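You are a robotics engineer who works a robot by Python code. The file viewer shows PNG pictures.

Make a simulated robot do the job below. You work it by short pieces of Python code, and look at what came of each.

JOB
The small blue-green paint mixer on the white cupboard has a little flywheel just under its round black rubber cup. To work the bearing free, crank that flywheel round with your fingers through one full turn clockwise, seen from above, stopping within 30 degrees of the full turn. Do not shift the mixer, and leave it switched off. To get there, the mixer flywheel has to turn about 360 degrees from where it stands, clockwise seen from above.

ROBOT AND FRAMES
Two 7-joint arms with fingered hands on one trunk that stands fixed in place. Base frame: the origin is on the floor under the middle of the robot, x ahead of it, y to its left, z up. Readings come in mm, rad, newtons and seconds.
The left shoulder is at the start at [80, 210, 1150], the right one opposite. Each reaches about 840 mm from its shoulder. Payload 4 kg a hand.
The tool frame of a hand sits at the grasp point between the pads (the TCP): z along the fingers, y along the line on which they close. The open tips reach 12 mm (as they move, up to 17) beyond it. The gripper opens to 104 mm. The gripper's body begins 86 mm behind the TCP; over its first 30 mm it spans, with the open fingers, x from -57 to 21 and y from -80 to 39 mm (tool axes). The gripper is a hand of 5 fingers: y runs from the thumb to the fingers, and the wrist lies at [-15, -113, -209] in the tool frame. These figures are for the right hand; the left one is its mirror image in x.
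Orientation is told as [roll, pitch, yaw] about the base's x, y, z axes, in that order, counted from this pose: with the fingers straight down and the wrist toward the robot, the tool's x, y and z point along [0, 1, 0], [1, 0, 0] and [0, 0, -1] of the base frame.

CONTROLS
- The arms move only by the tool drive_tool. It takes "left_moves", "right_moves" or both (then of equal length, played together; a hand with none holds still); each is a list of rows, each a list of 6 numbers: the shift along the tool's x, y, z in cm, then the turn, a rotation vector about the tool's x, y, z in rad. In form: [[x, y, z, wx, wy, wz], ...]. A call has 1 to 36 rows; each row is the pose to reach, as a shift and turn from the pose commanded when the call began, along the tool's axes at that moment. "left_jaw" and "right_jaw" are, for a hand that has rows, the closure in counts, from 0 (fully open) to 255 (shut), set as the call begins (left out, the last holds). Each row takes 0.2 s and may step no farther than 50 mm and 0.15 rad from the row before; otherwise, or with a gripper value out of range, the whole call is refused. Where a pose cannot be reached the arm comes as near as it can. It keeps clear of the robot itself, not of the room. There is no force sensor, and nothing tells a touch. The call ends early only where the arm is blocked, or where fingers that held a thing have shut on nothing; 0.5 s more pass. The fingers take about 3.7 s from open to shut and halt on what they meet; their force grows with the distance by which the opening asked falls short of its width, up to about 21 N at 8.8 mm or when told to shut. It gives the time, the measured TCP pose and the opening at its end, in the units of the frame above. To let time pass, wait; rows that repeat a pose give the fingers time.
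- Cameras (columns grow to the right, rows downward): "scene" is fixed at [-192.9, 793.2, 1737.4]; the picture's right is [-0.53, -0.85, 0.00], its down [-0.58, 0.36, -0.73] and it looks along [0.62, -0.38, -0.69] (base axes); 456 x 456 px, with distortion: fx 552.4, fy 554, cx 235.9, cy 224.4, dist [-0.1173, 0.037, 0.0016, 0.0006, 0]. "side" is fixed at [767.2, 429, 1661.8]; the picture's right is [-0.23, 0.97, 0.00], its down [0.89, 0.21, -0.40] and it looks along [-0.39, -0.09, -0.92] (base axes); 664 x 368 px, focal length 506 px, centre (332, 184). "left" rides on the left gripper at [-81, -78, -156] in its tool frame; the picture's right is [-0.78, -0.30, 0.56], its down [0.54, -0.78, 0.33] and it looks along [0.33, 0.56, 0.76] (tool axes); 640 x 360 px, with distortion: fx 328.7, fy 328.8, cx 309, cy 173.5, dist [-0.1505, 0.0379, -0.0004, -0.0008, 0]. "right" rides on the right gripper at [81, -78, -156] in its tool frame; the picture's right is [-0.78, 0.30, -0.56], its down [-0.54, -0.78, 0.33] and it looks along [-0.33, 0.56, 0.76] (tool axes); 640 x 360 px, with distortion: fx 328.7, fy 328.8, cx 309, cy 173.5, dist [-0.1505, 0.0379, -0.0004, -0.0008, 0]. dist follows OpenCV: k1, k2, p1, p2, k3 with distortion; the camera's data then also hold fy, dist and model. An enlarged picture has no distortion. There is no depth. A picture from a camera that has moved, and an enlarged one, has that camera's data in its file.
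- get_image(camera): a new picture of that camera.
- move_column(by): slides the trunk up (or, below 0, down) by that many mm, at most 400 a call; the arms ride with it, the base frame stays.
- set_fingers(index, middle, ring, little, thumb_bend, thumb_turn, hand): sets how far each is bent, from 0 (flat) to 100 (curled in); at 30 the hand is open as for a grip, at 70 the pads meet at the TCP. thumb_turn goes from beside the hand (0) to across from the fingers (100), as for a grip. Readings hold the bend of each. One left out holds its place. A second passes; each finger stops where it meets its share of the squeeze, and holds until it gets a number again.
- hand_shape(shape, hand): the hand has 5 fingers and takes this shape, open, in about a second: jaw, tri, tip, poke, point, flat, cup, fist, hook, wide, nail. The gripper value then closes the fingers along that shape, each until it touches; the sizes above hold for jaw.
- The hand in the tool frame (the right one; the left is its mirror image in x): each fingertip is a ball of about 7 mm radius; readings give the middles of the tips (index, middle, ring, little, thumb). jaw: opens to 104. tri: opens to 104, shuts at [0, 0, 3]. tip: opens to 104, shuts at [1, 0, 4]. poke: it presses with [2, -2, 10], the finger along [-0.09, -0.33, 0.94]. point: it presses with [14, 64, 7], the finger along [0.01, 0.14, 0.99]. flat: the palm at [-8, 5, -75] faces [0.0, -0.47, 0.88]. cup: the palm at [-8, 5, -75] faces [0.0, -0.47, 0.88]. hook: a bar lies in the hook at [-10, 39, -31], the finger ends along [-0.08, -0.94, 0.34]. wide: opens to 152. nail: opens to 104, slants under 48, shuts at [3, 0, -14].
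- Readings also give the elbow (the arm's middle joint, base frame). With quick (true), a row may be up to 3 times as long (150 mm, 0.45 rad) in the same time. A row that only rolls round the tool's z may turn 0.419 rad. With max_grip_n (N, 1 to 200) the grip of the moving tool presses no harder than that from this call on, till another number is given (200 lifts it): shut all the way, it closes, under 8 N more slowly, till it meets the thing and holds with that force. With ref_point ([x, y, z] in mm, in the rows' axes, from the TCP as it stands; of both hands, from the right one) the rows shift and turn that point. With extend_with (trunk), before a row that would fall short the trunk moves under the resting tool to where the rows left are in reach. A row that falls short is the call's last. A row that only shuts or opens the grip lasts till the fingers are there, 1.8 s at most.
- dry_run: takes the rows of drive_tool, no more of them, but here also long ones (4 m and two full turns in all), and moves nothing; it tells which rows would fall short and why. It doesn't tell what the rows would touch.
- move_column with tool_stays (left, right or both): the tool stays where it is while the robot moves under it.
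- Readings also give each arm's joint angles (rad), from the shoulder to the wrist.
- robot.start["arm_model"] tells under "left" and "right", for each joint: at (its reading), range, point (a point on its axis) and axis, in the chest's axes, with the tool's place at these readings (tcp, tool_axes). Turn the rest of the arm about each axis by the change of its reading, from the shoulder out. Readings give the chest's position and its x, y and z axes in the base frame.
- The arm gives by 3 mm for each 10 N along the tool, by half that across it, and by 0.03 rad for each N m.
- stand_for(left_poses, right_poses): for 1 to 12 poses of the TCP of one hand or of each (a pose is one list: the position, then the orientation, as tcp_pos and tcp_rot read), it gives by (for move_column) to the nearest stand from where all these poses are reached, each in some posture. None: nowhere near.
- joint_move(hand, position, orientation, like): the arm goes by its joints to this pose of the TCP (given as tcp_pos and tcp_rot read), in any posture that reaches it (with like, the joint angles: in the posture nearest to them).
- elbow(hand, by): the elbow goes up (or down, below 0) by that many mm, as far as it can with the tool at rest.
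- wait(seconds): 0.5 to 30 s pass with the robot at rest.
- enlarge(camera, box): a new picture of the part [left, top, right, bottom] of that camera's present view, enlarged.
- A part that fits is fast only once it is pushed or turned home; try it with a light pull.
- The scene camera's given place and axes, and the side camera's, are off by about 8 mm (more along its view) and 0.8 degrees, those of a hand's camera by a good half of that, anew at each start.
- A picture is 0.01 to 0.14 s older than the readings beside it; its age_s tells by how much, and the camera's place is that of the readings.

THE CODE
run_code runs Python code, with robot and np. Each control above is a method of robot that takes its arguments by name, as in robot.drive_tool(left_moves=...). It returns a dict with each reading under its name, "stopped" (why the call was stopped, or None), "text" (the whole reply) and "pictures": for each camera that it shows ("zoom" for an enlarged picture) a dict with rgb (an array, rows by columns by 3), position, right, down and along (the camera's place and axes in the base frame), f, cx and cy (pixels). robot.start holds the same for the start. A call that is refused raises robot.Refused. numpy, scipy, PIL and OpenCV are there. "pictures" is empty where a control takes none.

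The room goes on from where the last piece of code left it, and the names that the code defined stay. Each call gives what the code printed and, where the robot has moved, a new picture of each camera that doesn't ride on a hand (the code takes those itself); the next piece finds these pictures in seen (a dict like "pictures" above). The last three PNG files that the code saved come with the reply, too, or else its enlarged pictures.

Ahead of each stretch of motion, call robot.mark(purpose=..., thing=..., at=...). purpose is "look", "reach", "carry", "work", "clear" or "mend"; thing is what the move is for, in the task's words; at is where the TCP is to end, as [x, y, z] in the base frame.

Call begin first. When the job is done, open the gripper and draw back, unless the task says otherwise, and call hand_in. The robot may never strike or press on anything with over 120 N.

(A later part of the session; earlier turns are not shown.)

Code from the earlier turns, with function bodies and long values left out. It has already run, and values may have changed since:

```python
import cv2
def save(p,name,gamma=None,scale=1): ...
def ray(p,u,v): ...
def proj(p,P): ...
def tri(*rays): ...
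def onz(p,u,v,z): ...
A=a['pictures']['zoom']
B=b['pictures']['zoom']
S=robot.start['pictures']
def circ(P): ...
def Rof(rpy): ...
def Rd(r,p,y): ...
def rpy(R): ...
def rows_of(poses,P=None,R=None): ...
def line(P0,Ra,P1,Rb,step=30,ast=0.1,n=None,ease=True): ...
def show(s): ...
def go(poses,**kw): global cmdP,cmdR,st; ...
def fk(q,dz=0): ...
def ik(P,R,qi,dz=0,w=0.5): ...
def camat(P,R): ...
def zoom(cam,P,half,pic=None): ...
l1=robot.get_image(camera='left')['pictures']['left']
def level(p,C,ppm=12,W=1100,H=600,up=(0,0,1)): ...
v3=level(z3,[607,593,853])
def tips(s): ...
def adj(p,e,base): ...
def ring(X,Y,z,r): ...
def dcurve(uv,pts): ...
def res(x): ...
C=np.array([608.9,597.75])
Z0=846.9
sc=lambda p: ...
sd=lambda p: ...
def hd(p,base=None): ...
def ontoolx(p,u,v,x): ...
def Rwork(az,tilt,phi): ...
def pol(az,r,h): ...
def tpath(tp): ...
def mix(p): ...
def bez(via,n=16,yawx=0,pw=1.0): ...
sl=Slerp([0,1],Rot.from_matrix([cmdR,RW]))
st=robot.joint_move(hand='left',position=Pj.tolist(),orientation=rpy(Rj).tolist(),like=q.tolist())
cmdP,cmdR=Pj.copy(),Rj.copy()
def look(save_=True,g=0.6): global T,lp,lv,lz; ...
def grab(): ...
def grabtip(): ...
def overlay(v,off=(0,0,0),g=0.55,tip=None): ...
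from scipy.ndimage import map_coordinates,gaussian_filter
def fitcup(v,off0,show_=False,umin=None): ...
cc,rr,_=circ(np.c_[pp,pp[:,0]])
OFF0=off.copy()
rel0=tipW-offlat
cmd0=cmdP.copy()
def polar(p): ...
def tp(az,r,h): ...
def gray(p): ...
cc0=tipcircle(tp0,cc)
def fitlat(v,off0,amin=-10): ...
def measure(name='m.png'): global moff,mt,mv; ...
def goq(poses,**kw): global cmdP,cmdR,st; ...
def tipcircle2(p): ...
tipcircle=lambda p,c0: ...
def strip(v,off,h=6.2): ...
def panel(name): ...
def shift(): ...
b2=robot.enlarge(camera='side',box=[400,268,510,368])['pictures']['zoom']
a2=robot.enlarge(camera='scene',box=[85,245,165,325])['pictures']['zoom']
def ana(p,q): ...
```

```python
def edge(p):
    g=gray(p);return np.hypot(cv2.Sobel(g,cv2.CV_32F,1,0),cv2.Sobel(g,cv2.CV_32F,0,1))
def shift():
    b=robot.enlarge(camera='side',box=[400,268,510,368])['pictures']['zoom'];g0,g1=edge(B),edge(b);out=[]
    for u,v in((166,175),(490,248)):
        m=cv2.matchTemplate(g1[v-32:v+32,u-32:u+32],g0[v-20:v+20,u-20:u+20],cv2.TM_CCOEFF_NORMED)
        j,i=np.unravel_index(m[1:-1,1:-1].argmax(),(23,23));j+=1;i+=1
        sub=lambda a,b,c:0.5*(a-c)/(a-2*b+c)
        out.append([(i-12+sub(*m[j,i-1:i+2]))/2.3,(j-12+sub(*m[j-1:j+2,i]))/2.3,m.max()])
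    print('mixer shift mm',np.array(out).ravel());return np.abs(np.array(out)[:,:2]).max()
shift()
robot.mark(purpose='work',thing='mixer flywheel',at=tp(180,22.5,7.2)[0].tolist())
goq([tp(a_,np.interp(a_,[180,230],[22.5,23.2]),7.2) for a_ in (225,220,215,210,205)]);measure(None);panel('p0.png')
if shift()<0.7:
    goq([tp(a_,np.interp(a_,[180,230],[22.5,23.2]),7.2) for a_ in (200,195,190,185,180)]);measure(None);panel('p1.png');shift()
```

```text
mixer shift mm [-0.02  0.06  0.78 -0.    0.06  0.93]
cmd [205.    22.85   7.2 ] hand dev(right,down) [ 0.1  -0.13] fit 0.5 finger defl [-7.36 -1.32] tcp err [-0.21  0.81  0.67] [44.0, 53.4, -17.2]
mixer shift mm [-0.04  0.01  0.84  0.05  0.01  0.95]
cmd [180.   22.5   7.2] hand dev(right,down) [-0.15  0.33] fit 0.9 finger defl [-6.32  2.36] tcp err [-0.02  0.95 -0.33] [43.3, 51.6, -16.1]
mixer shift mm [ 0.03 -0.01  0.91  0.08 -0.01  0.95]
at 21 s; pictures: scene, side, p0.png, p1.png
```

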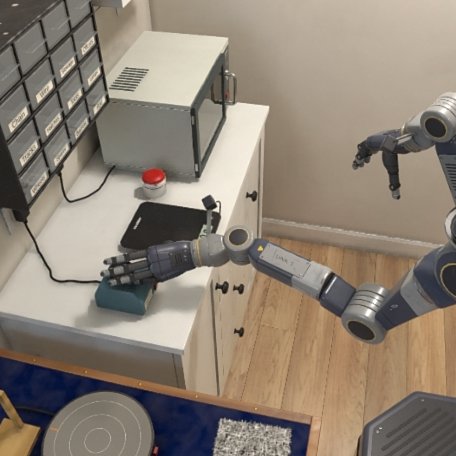

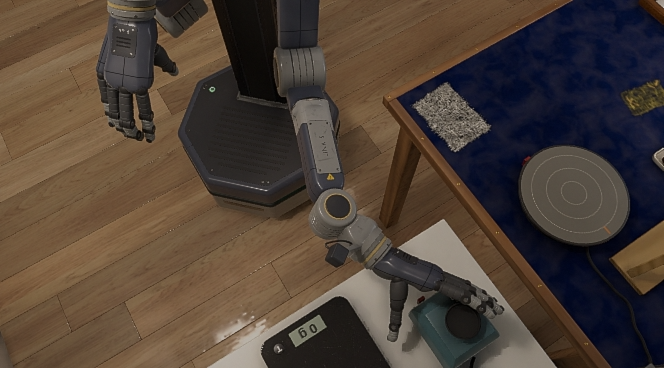

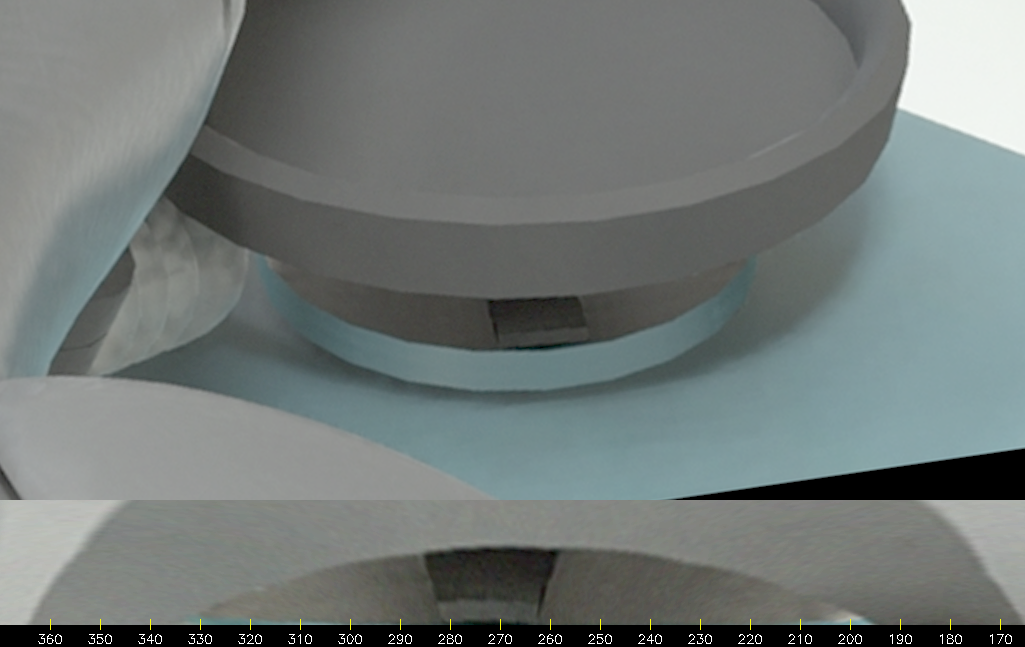

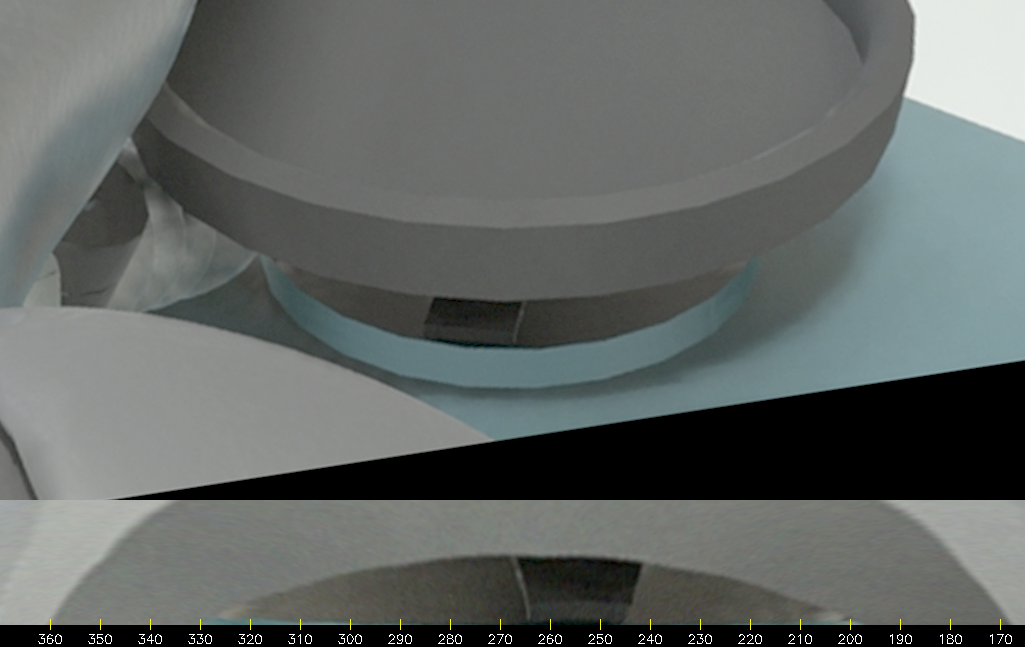

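```python
def rcmd(a_): return np.interp(a_,[175,205,230,250,275],[21.5,22.5,23.2,23.1,22.6])
def stroke(a0,a1,h=7.2,step=6,dr=0):
    an=polar(rel0+cmdP-cmd0)[0]
    P=[tp(an-1,26.5,7.5)]
    for a_ in np.linspace(an+4,a0+4,int(np.ceil((a0-an)/22))+1): P.append(tp(a_,29.5,7.9))
    P+=[tp(a0+4,26,7.4)]
    for a_ in np.linspace(a0,a1,int(np.ceil((a0-a1)/step))+1): P.append(tp(a_,rcmd(a_)+dr,h))
    robot.mark(purpose='work',thing='mixer flywheel',at=P[-1][0].tolist())
    goq(P)
stroke(268,184);measure(None);panel('p0.png');shift()
f3=sc(zoom('scene',pol(200,10,6),18,sc(S['scene'])));save(f3,'f3.png',0.55,2)
```

```text
cmd [184.   21.8   7.2] hand dev(right,down) [-0.5   0.32] fit 0.6 finger defl [-7.26  0.38] tcp err [-1.17  0.17 -1.63] [43.3, 51.6, -16.1]
mixer shift mm [ 0.03 -0.    0.91  0.08 -0.01  0.95]
at 26 s; pictures: scene, side, p0.png, f3.png
```

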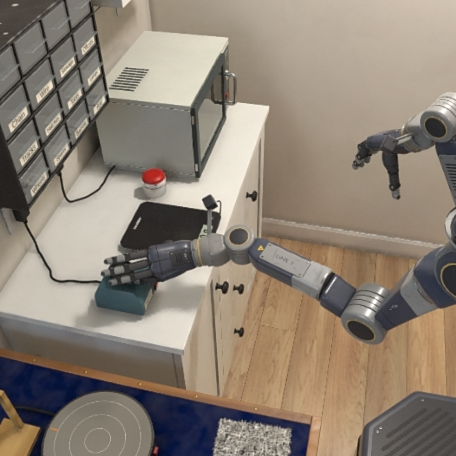

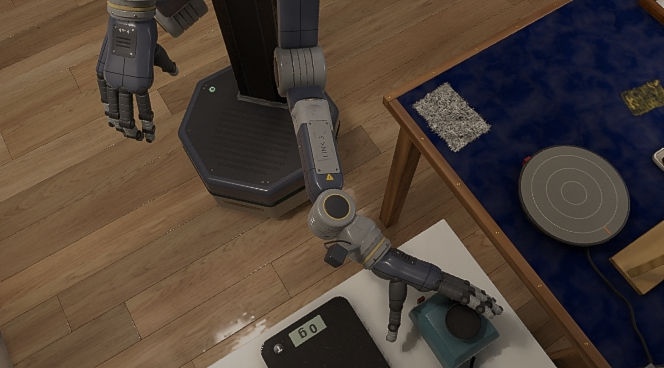

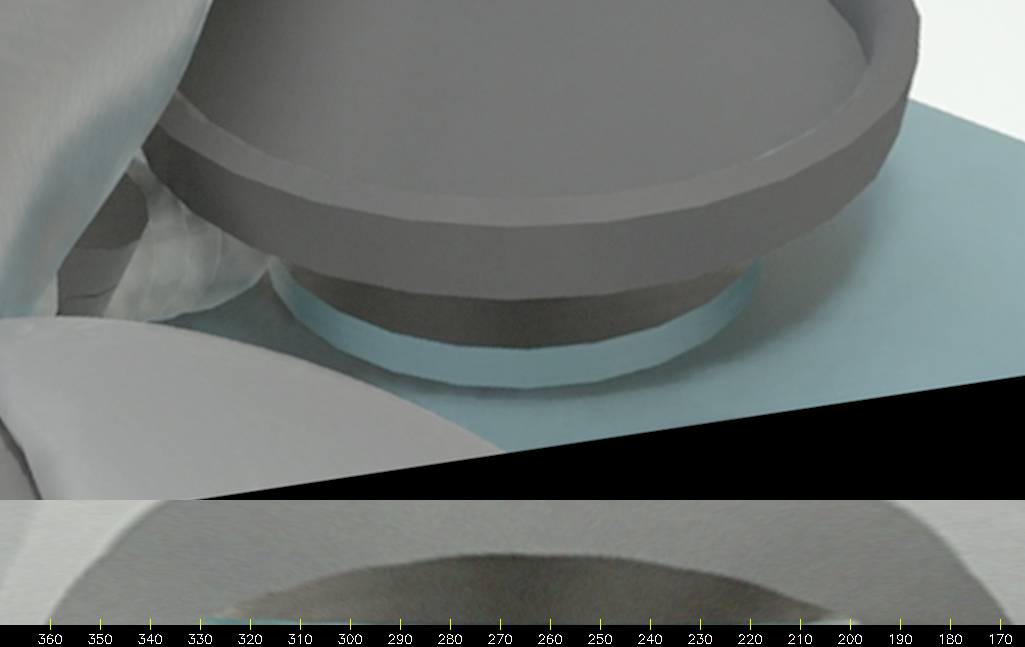

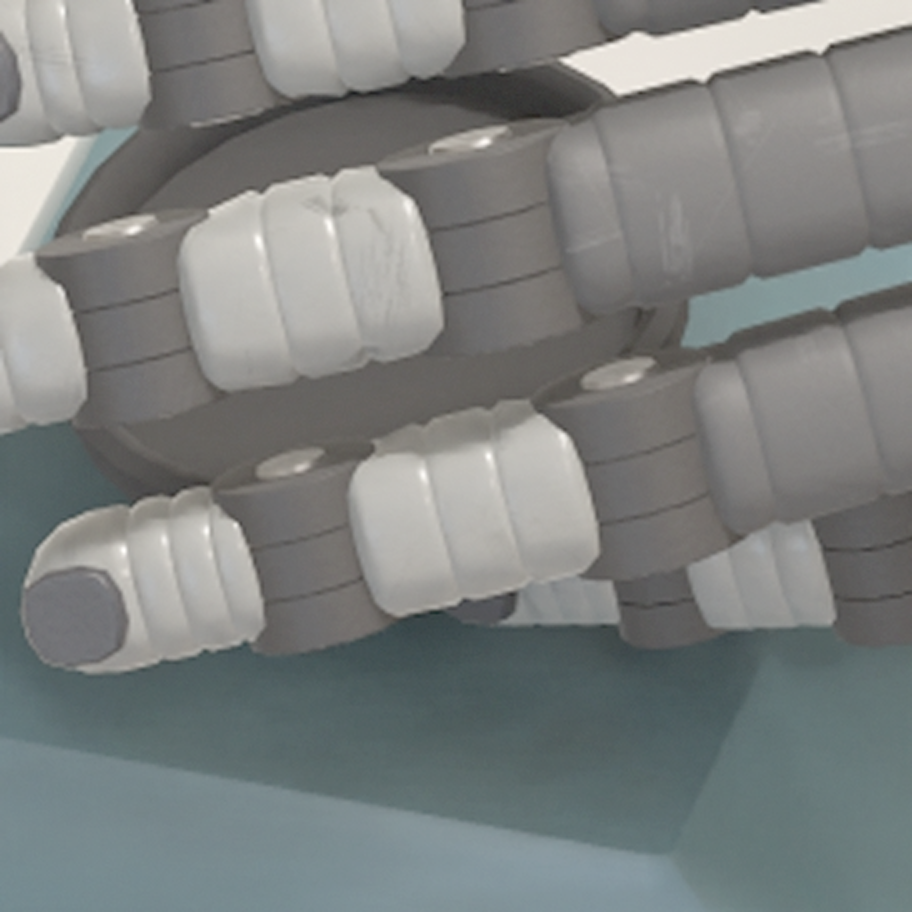

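```python
def cont(a1,h=7.2,step=6,dr=0):
    an=polar(rel0+cmdP-cmd0)[0]
    P=[tp(a_,rcmd(a_)+dr,h) for a_ in np.linspace(an,a1,int(np.ceil((an-a1)/step-1e-6))+1)[1:]]
    robot.mark(purpose='work',thing='mixer flywheel',at=P[-1][0].tolist())
    goq(P)
stroke(268,226);measure(None);panel('p0.png')
if shift()<0.7:
    cont(184);measure(None);panel('p1.png');shift()
```

```text
cmd [226.    23.09   7.2 ] hand dev(right,down) [0.49 0.66] fit 0.6 finger defl [0.75 0.75] tcp err [-1.38 -0.44 -0.23] [42.0, 49.8, -15.0]
mixer shift mm [-0.03  0.06  0.78  0.    0.05  0.93]
cmd [184.   21.8   7.2] hand dev(right,down) [-0.29  0.7 ] fit 0.5 finger defl [-5.57  2.55] tcp err [-0.97  0.27  0.47] [42.9, 50.0, -15.9]
mixer shift mm [ 0.02 -0.01  0.91  0.08 -0.01  0.95]
at 31 s; pictures: scene, side, p0.png, p1.png
```

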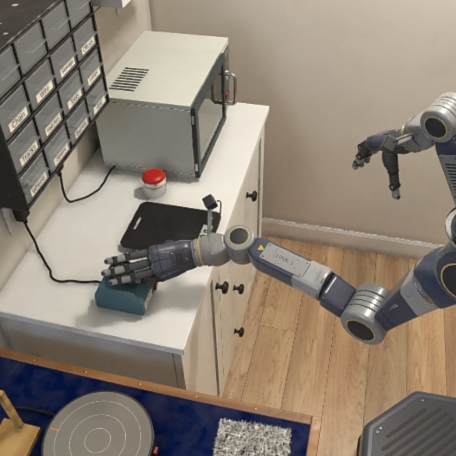

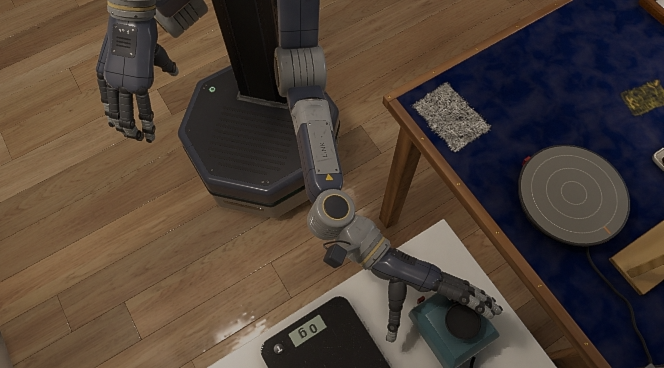

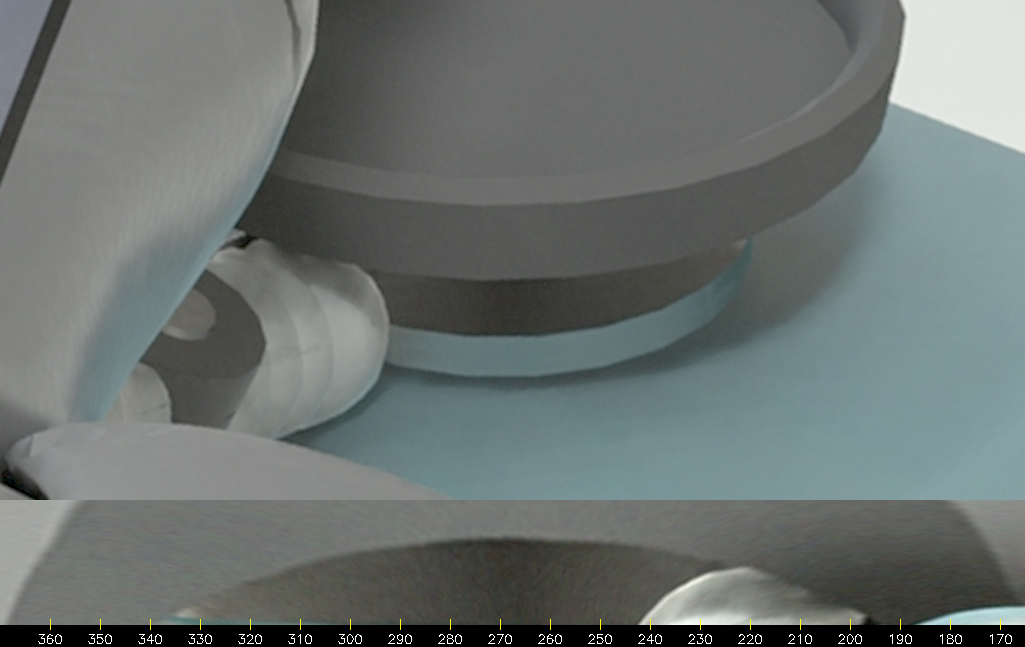

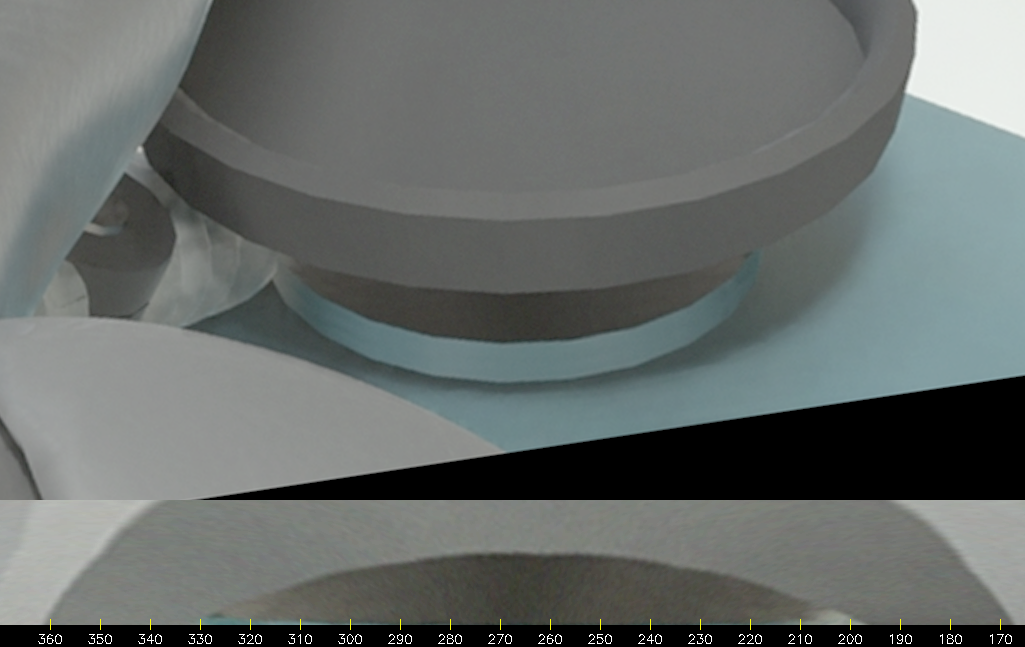

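```python
stroke(268,216);measure(None);panel('p0.png');shift()
```

```text
cmd [216.    22.81   7.2 ] hand dev(right,down) [0.14 0.52] fit 0.6 finger defl [-1.04  3.49] tcp err [-0.16 -1.34  0.87] [42.4, 49.2, -15.1]
mixer shift mm [-0.03  0.04  0.83  0.03  0.04  0.94]
at 36 s; pictures: scene, side, p0.png
```

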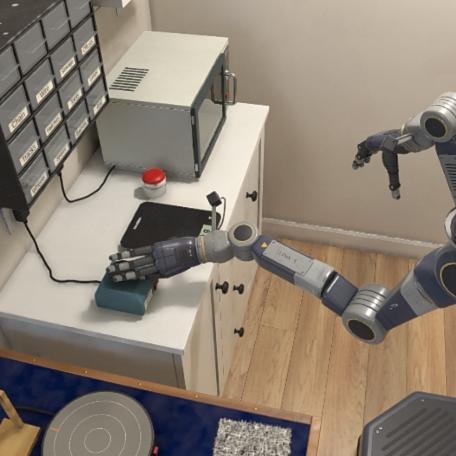

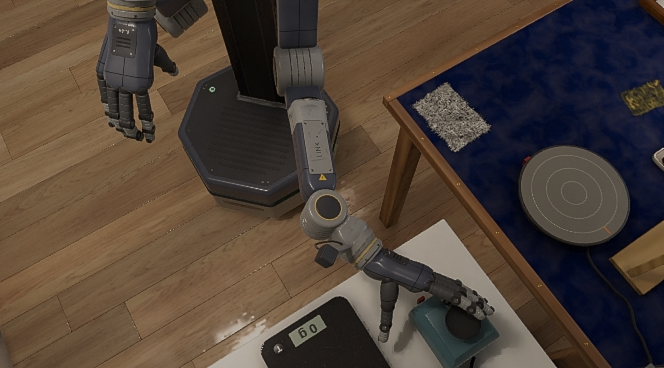

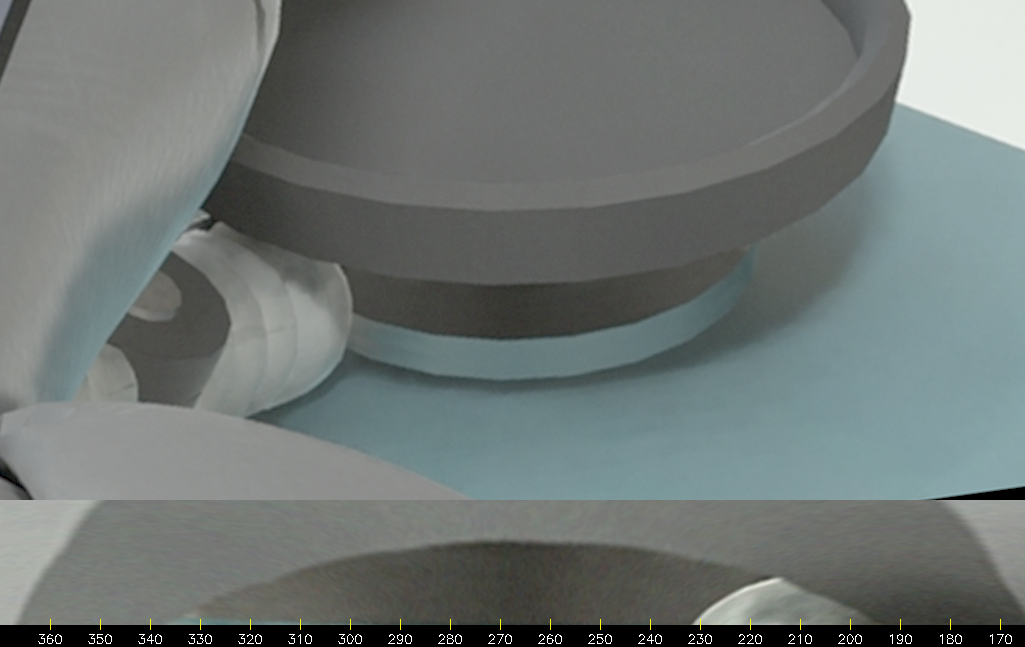

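```python
def prof():
    g=gaussian_filter(mv['rgb'].astype(float),(1.5,1.5,0));az=np.arange(335,254,-5)
    u=proj(mv,np.array([pol(a_,16.8,5.3) for a_ in az])+moff)
    r_=map_coordinates(g[...,0],[u[:,1],u[:,0]],order=1);print(dict(zip(az.tolist(),r_.round().astype(int).tolist())));return r_
prof()
cont(199);measure(None);panel('p0.png');shift();prof()
```

```text
{335: 30, 330: 26, 325: 27, 320: 26, 315: 26, 310: 23, 305: 22, 300: 21, 295: 18, 290: 16, 285: 15, 280: 15, 275: 13, 270: 12, 265: 13, 260: 13, 255: 15}
cmd [199.   22.3   7.2] hand dev(right,down) [-0.61  0.28] fit 0.5 finger defl [-7.17 -1.23] tcp err [-1.73  0.61 -0.83] [42.8, 50.5, -14.8]
mixer shift mm [-0.03 -0.    0.86  0.06  0.    0.95]
{335: 29, 330: 20, 325: 9, 320: 10, 315: 13, 310: 15, 305: 16, 300: 18, 295: 17, 290: 16, 285: 15, 280: 14, 275: 13, 270: 12, 265: 11, 260: 13, 255: 15}
at 37 s; pictures: scene, side, p0.png
```

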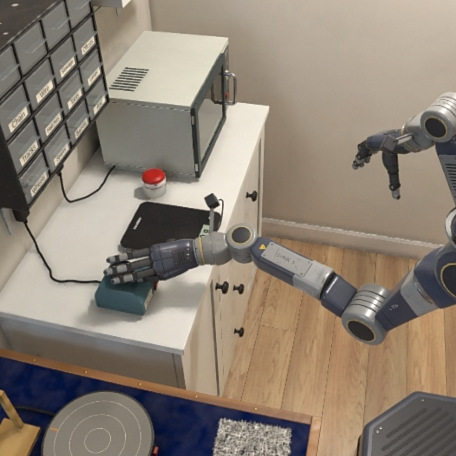

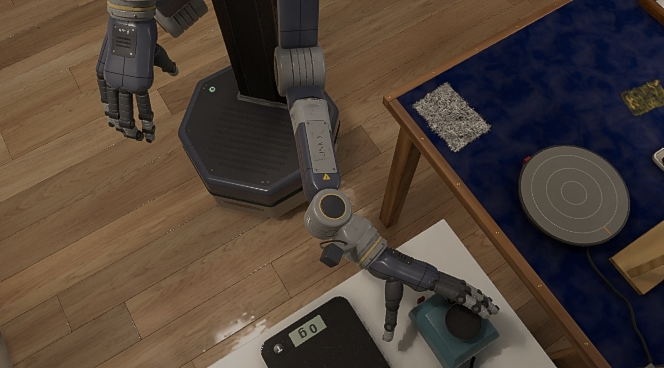

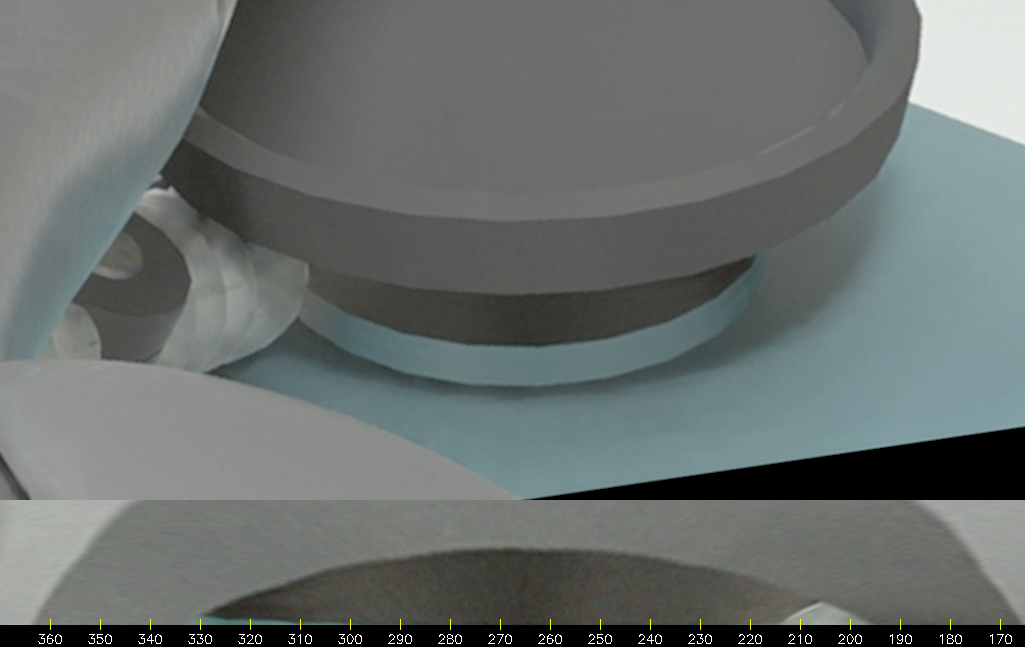

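```python
cont(185);measure(None);panel('p0.png');shift();prof()
```

```text
cmd [185.    21.83   7.2 ] hand dev(right,down) [-0.47  0.31] fit 1.0 finger defl [-5.66  2.64] tcp err [-0.27 -0.94  0.17] [42.8, 50.5, -14.8]
mixer shift mm [ 0.02  0.    0.9   0.08 -0.    0.95]
{335: 30, 330: 30, 325: 13, 320: 11, 315: 10, 310: 5, 305: 7, 300: 9, 295: 11, 290: 12, 285: 14, 280: 14, 275: 13, 270: 10, 265: 12, 260: 13, 255: 15}
at 37 s; pictures: scene, side, p0.png
```

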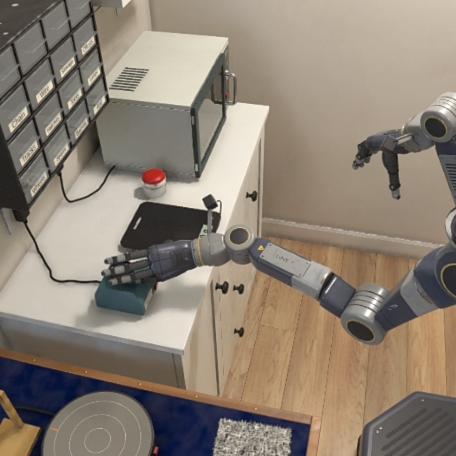

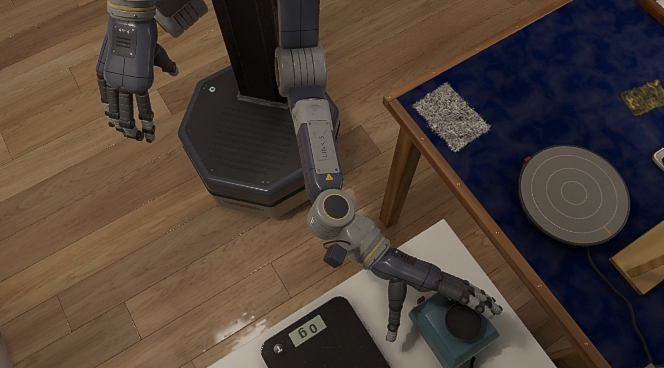

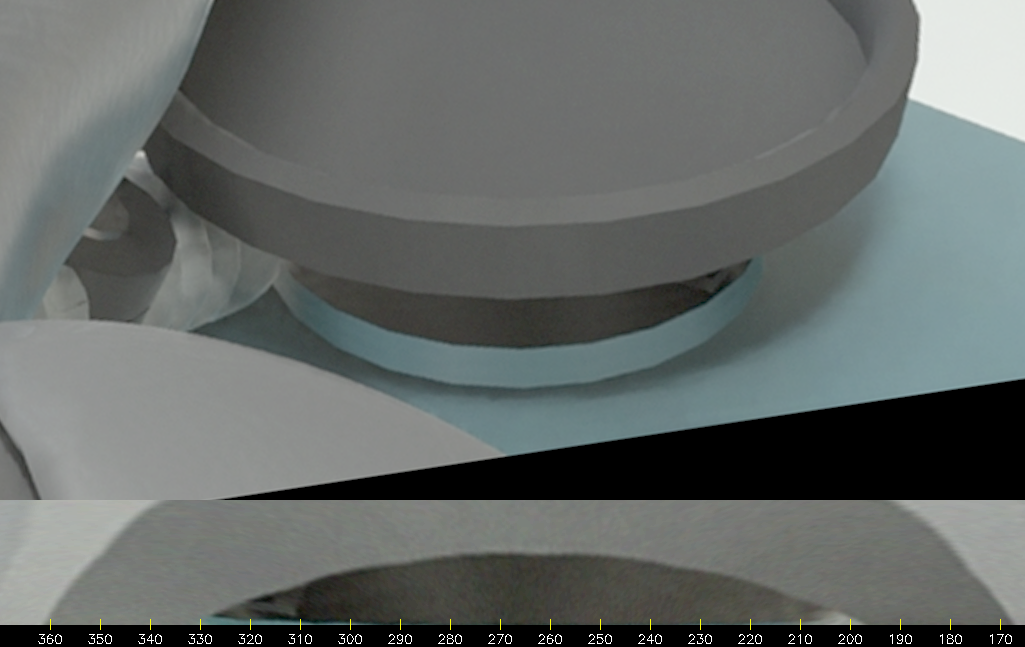

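```python
P=[tp(181,21.7,7.2),tp(180,26.5,7.5),tp(181,32,8.2),tp(188,41,10),tp(200,54,13),tp(210,70,16),tp(214,80,18)]
robot.mark(purpose='clear',thing='mixer flywheel',at=P[-1][0].tolist())
goq(P);show(st);shift()
lp=robot.get_image(camera='left')['pictures']['left'];save(lp,'lp.png',0.8,1.5)
lz=hd(zoom('left',pol(0,0,8),36,hd(lp)))
mv=level(lz,pol(0,0,8)+OFF0,ppm=14,W=1100,H=760);moff,e=fitlat(mv,OFF0);moff,e=fitlat(mv,moff);print(moff,e);panel('p0.png')
v0=hd(v3,l1);save(np.vstack([strip(lv,OFF0),strip(mv,moff)]),'cmp.png')
```

```text
{'stopped': None, 'time': 39.3, 'left_tcp_pos': [595.4, 507.3, 869.2], 'left_tcp_rot': [-1.001, -0.382, 1.85], 'left_finger_gap': 144.3, 'left_shape': 'fingers', 'left_bend': [1.0, 0.0, 0.0, 38.0, 29.0, 100.0], 'left_fingertips': [[-11.1, 96.0, -25.0], [11.3, 105.7, -20.2], [33.2, 98.7, -24.2], [42.8, 50.5, -14.8], [-0.3, -60.8, 1.3]], 'left_joint angles': [0.129, 0.394, 0.216, 1.304, -1.292, -0.808, 2.149], 'left_elbow': [177.9, 214.8, 865.8], "left joints allow a turn about the tool's z of": [1.047, -4.189], 'chest position': [2.6, 2.0, 1149.8]}
mixer shift mm [-0.01 -0.01  0.99  0.01  0.    1.  ]
[ 1.68  3.16 -4.49] 0.5428504386944217
at 39 s; pictures: scene, side, lp.png, p0.png, cmp.png
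```

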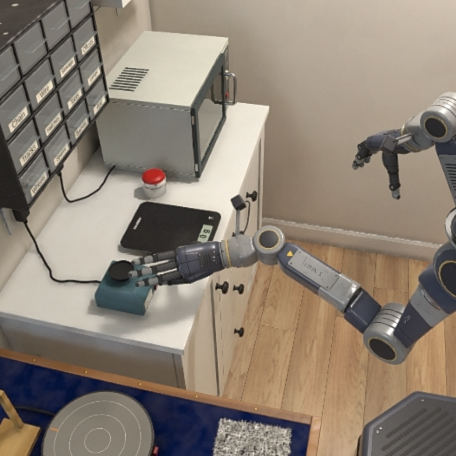

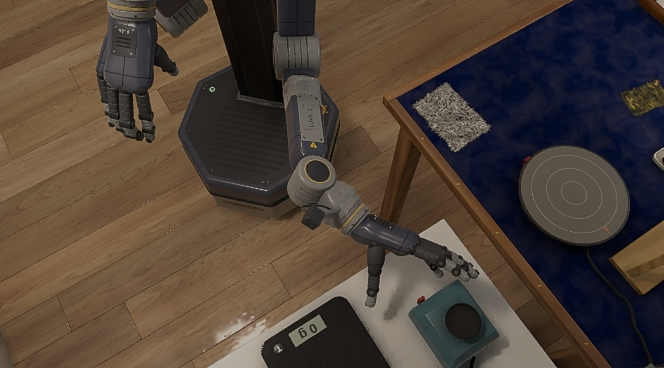

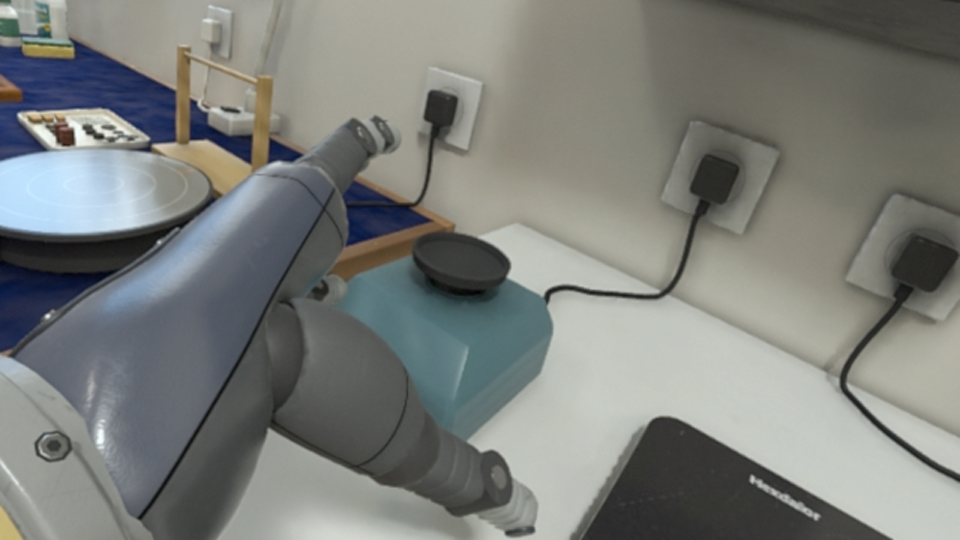

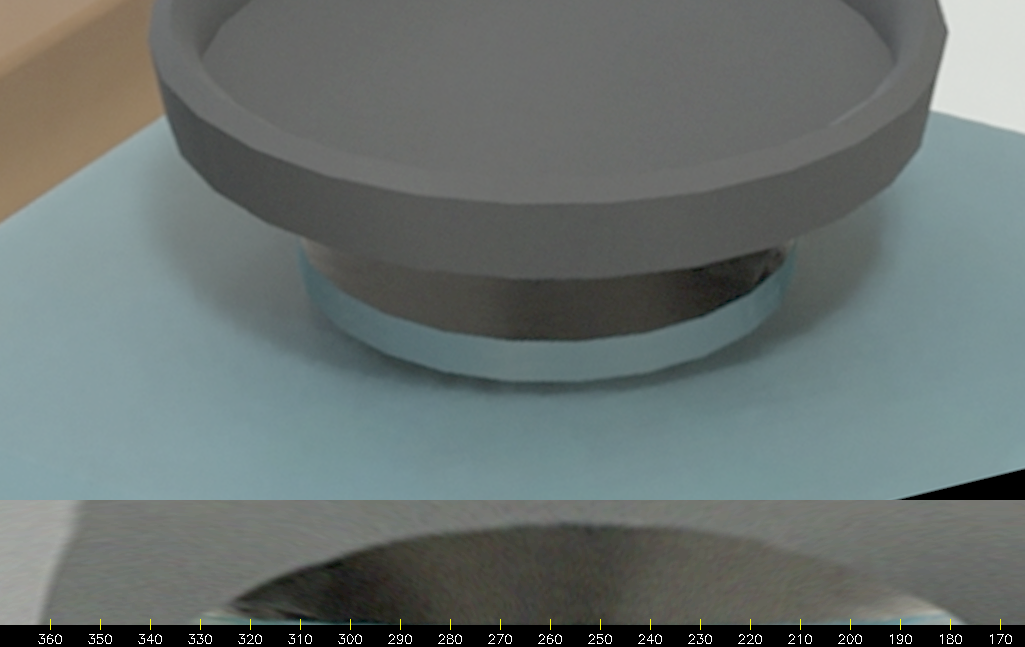

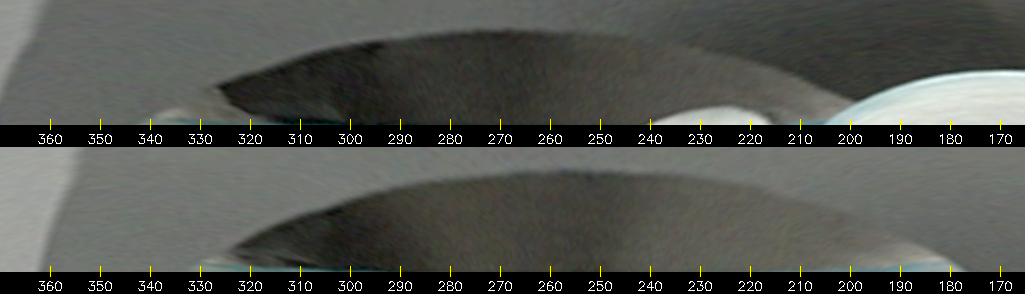

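```python
Pe=np.array([500,465,925.]);Re=sl(0.45).as_matrix()
path=line(cmdP,cmdR,Pe,Re,step=20,ast=0.09)
t=robot.dry_run(left_moves=rows_of(path))['text'];print(t)
if t.startswith('every'):
    robot.mark(purpose='clear',thing='mixer flywheel',at=Pe.tolist())
    go(path,left_jaw=0);shift()
    lp=robot.get_image(camera='left')['pictures']['left']
    z=zoom('left',pol(0,0,-20),70,lp);save(z,'z.png',0.7,1.5)
    lz=hd(zoom('left',pol(0,0,8),30,hd(lp)))
    mv=level(lz,pol(0,0,8),ppm=14,W=1100,H=760);moff,e=fitlat(mv,np.zeros(3));moff,e=fitlat(mv,moff);print(moff,e);panel('p0.png')
    a2=robot.enlarge(camera='scene',box=[85,245,165,325])['pictures']['zoom'];save(np.hstack([A['rgb'],a2['rgb']]),'ab.png')
```

```text
every row is in reach
left fingertips at the last pose, as now bent (base frame): [[502.0, 516.0, 1011.0], [490.0, 536.0, 1006.0], [469.0, 540.0, 994.0], [463.0, 515.0, 951.0], [494.0, 422.0, 882.0]]
{'stopped': None, 'time': 41.3, 'left_tcp_pos': [498.3, 464.9, 924.7], 'left_tcp_rot': [-0.594, -0.768, 1.427], 'left_finger_gap': 98.2, 'left_shape': 'jaw', 'left_bend': [32.0, 30.0, 30.0, 31.0, 34.0, 97.0], 'left_fingertips': [[-4.9, 54.8, 3.8], [11.1, 59.5, 3.6], [26.3, 58.9, 0.3], [42.9, 57.2, -18.8], [-0.3, -59.6, 2.1]], 'left_joint angles': [0.12, 0.052, 0.175, 1.85, -1.117, -0.761, 1.426], 'left_elbow': [78.0, 206.9, 851.4], "left joints allow a turn about the tool's z of": [0.349, -4.887], 'chest position': [2.2, 1.9, 1149.8]}
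cmd [500. 465. 925.] [-0.596, -0.769, 1.428]
mixer shift mm [0.01 0.01 1.   0.02 0.01 0.99]
[-1.17  0.04 -1.18] 1.2594142782276463
at 43 s; pictures: scene, side, z.png, p0.png, ab.png
```

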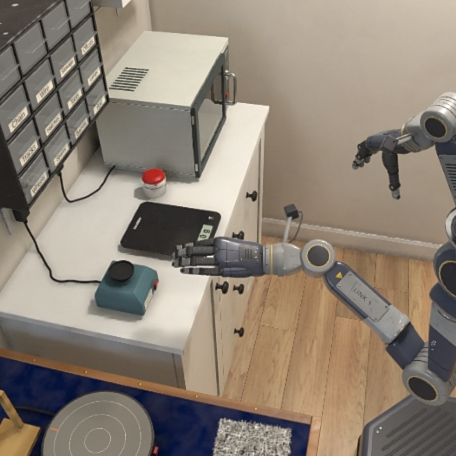

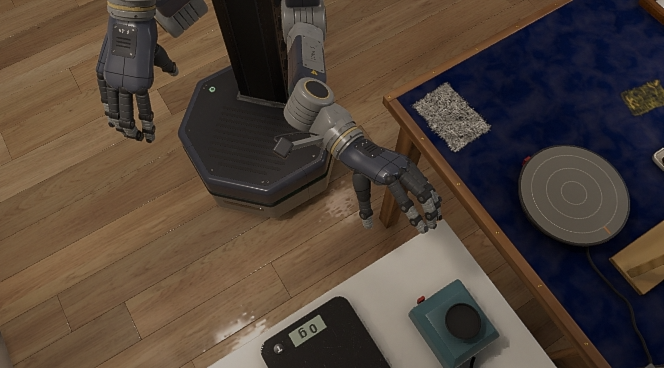

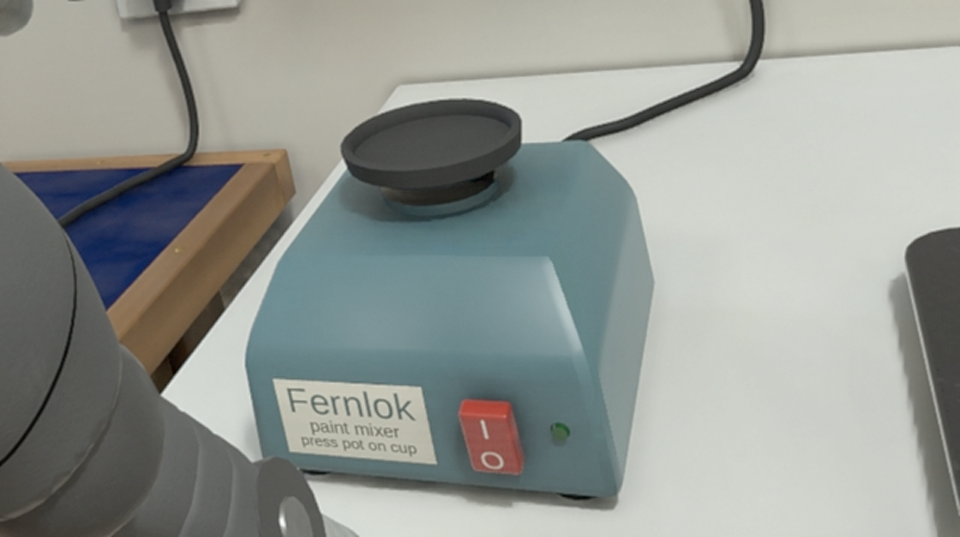

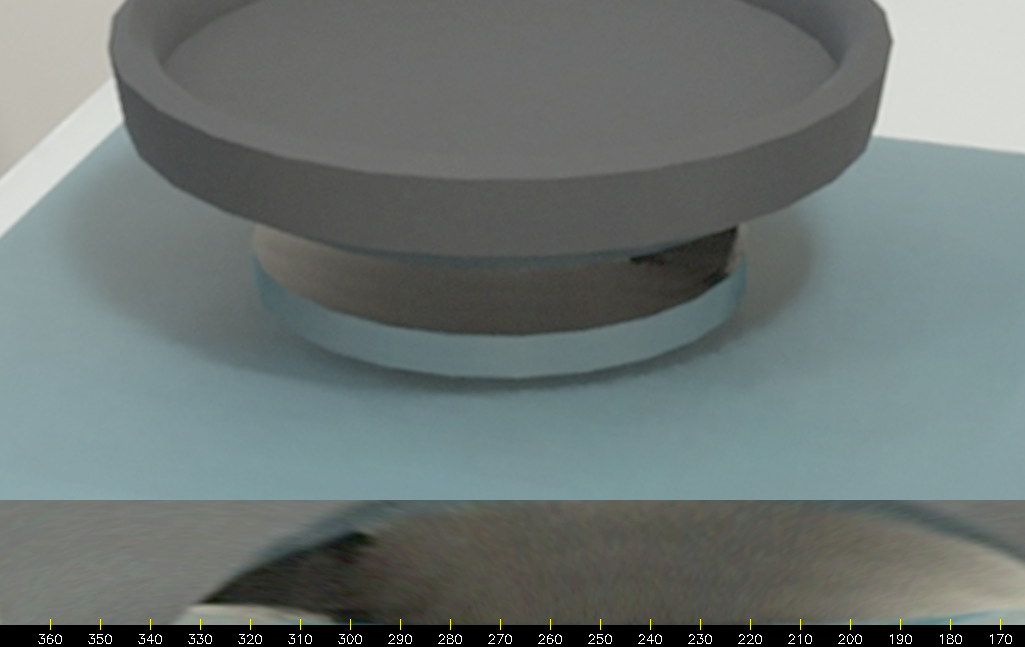

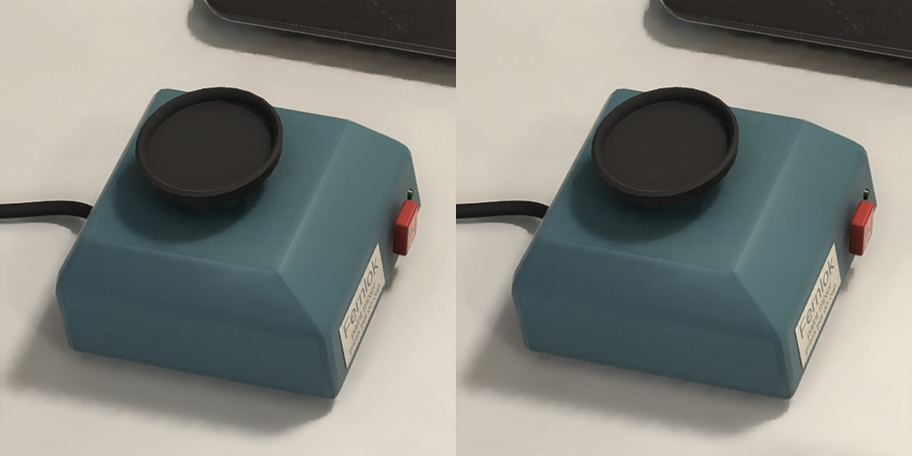

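Request:
hand_in()

```text
Handed in.
```

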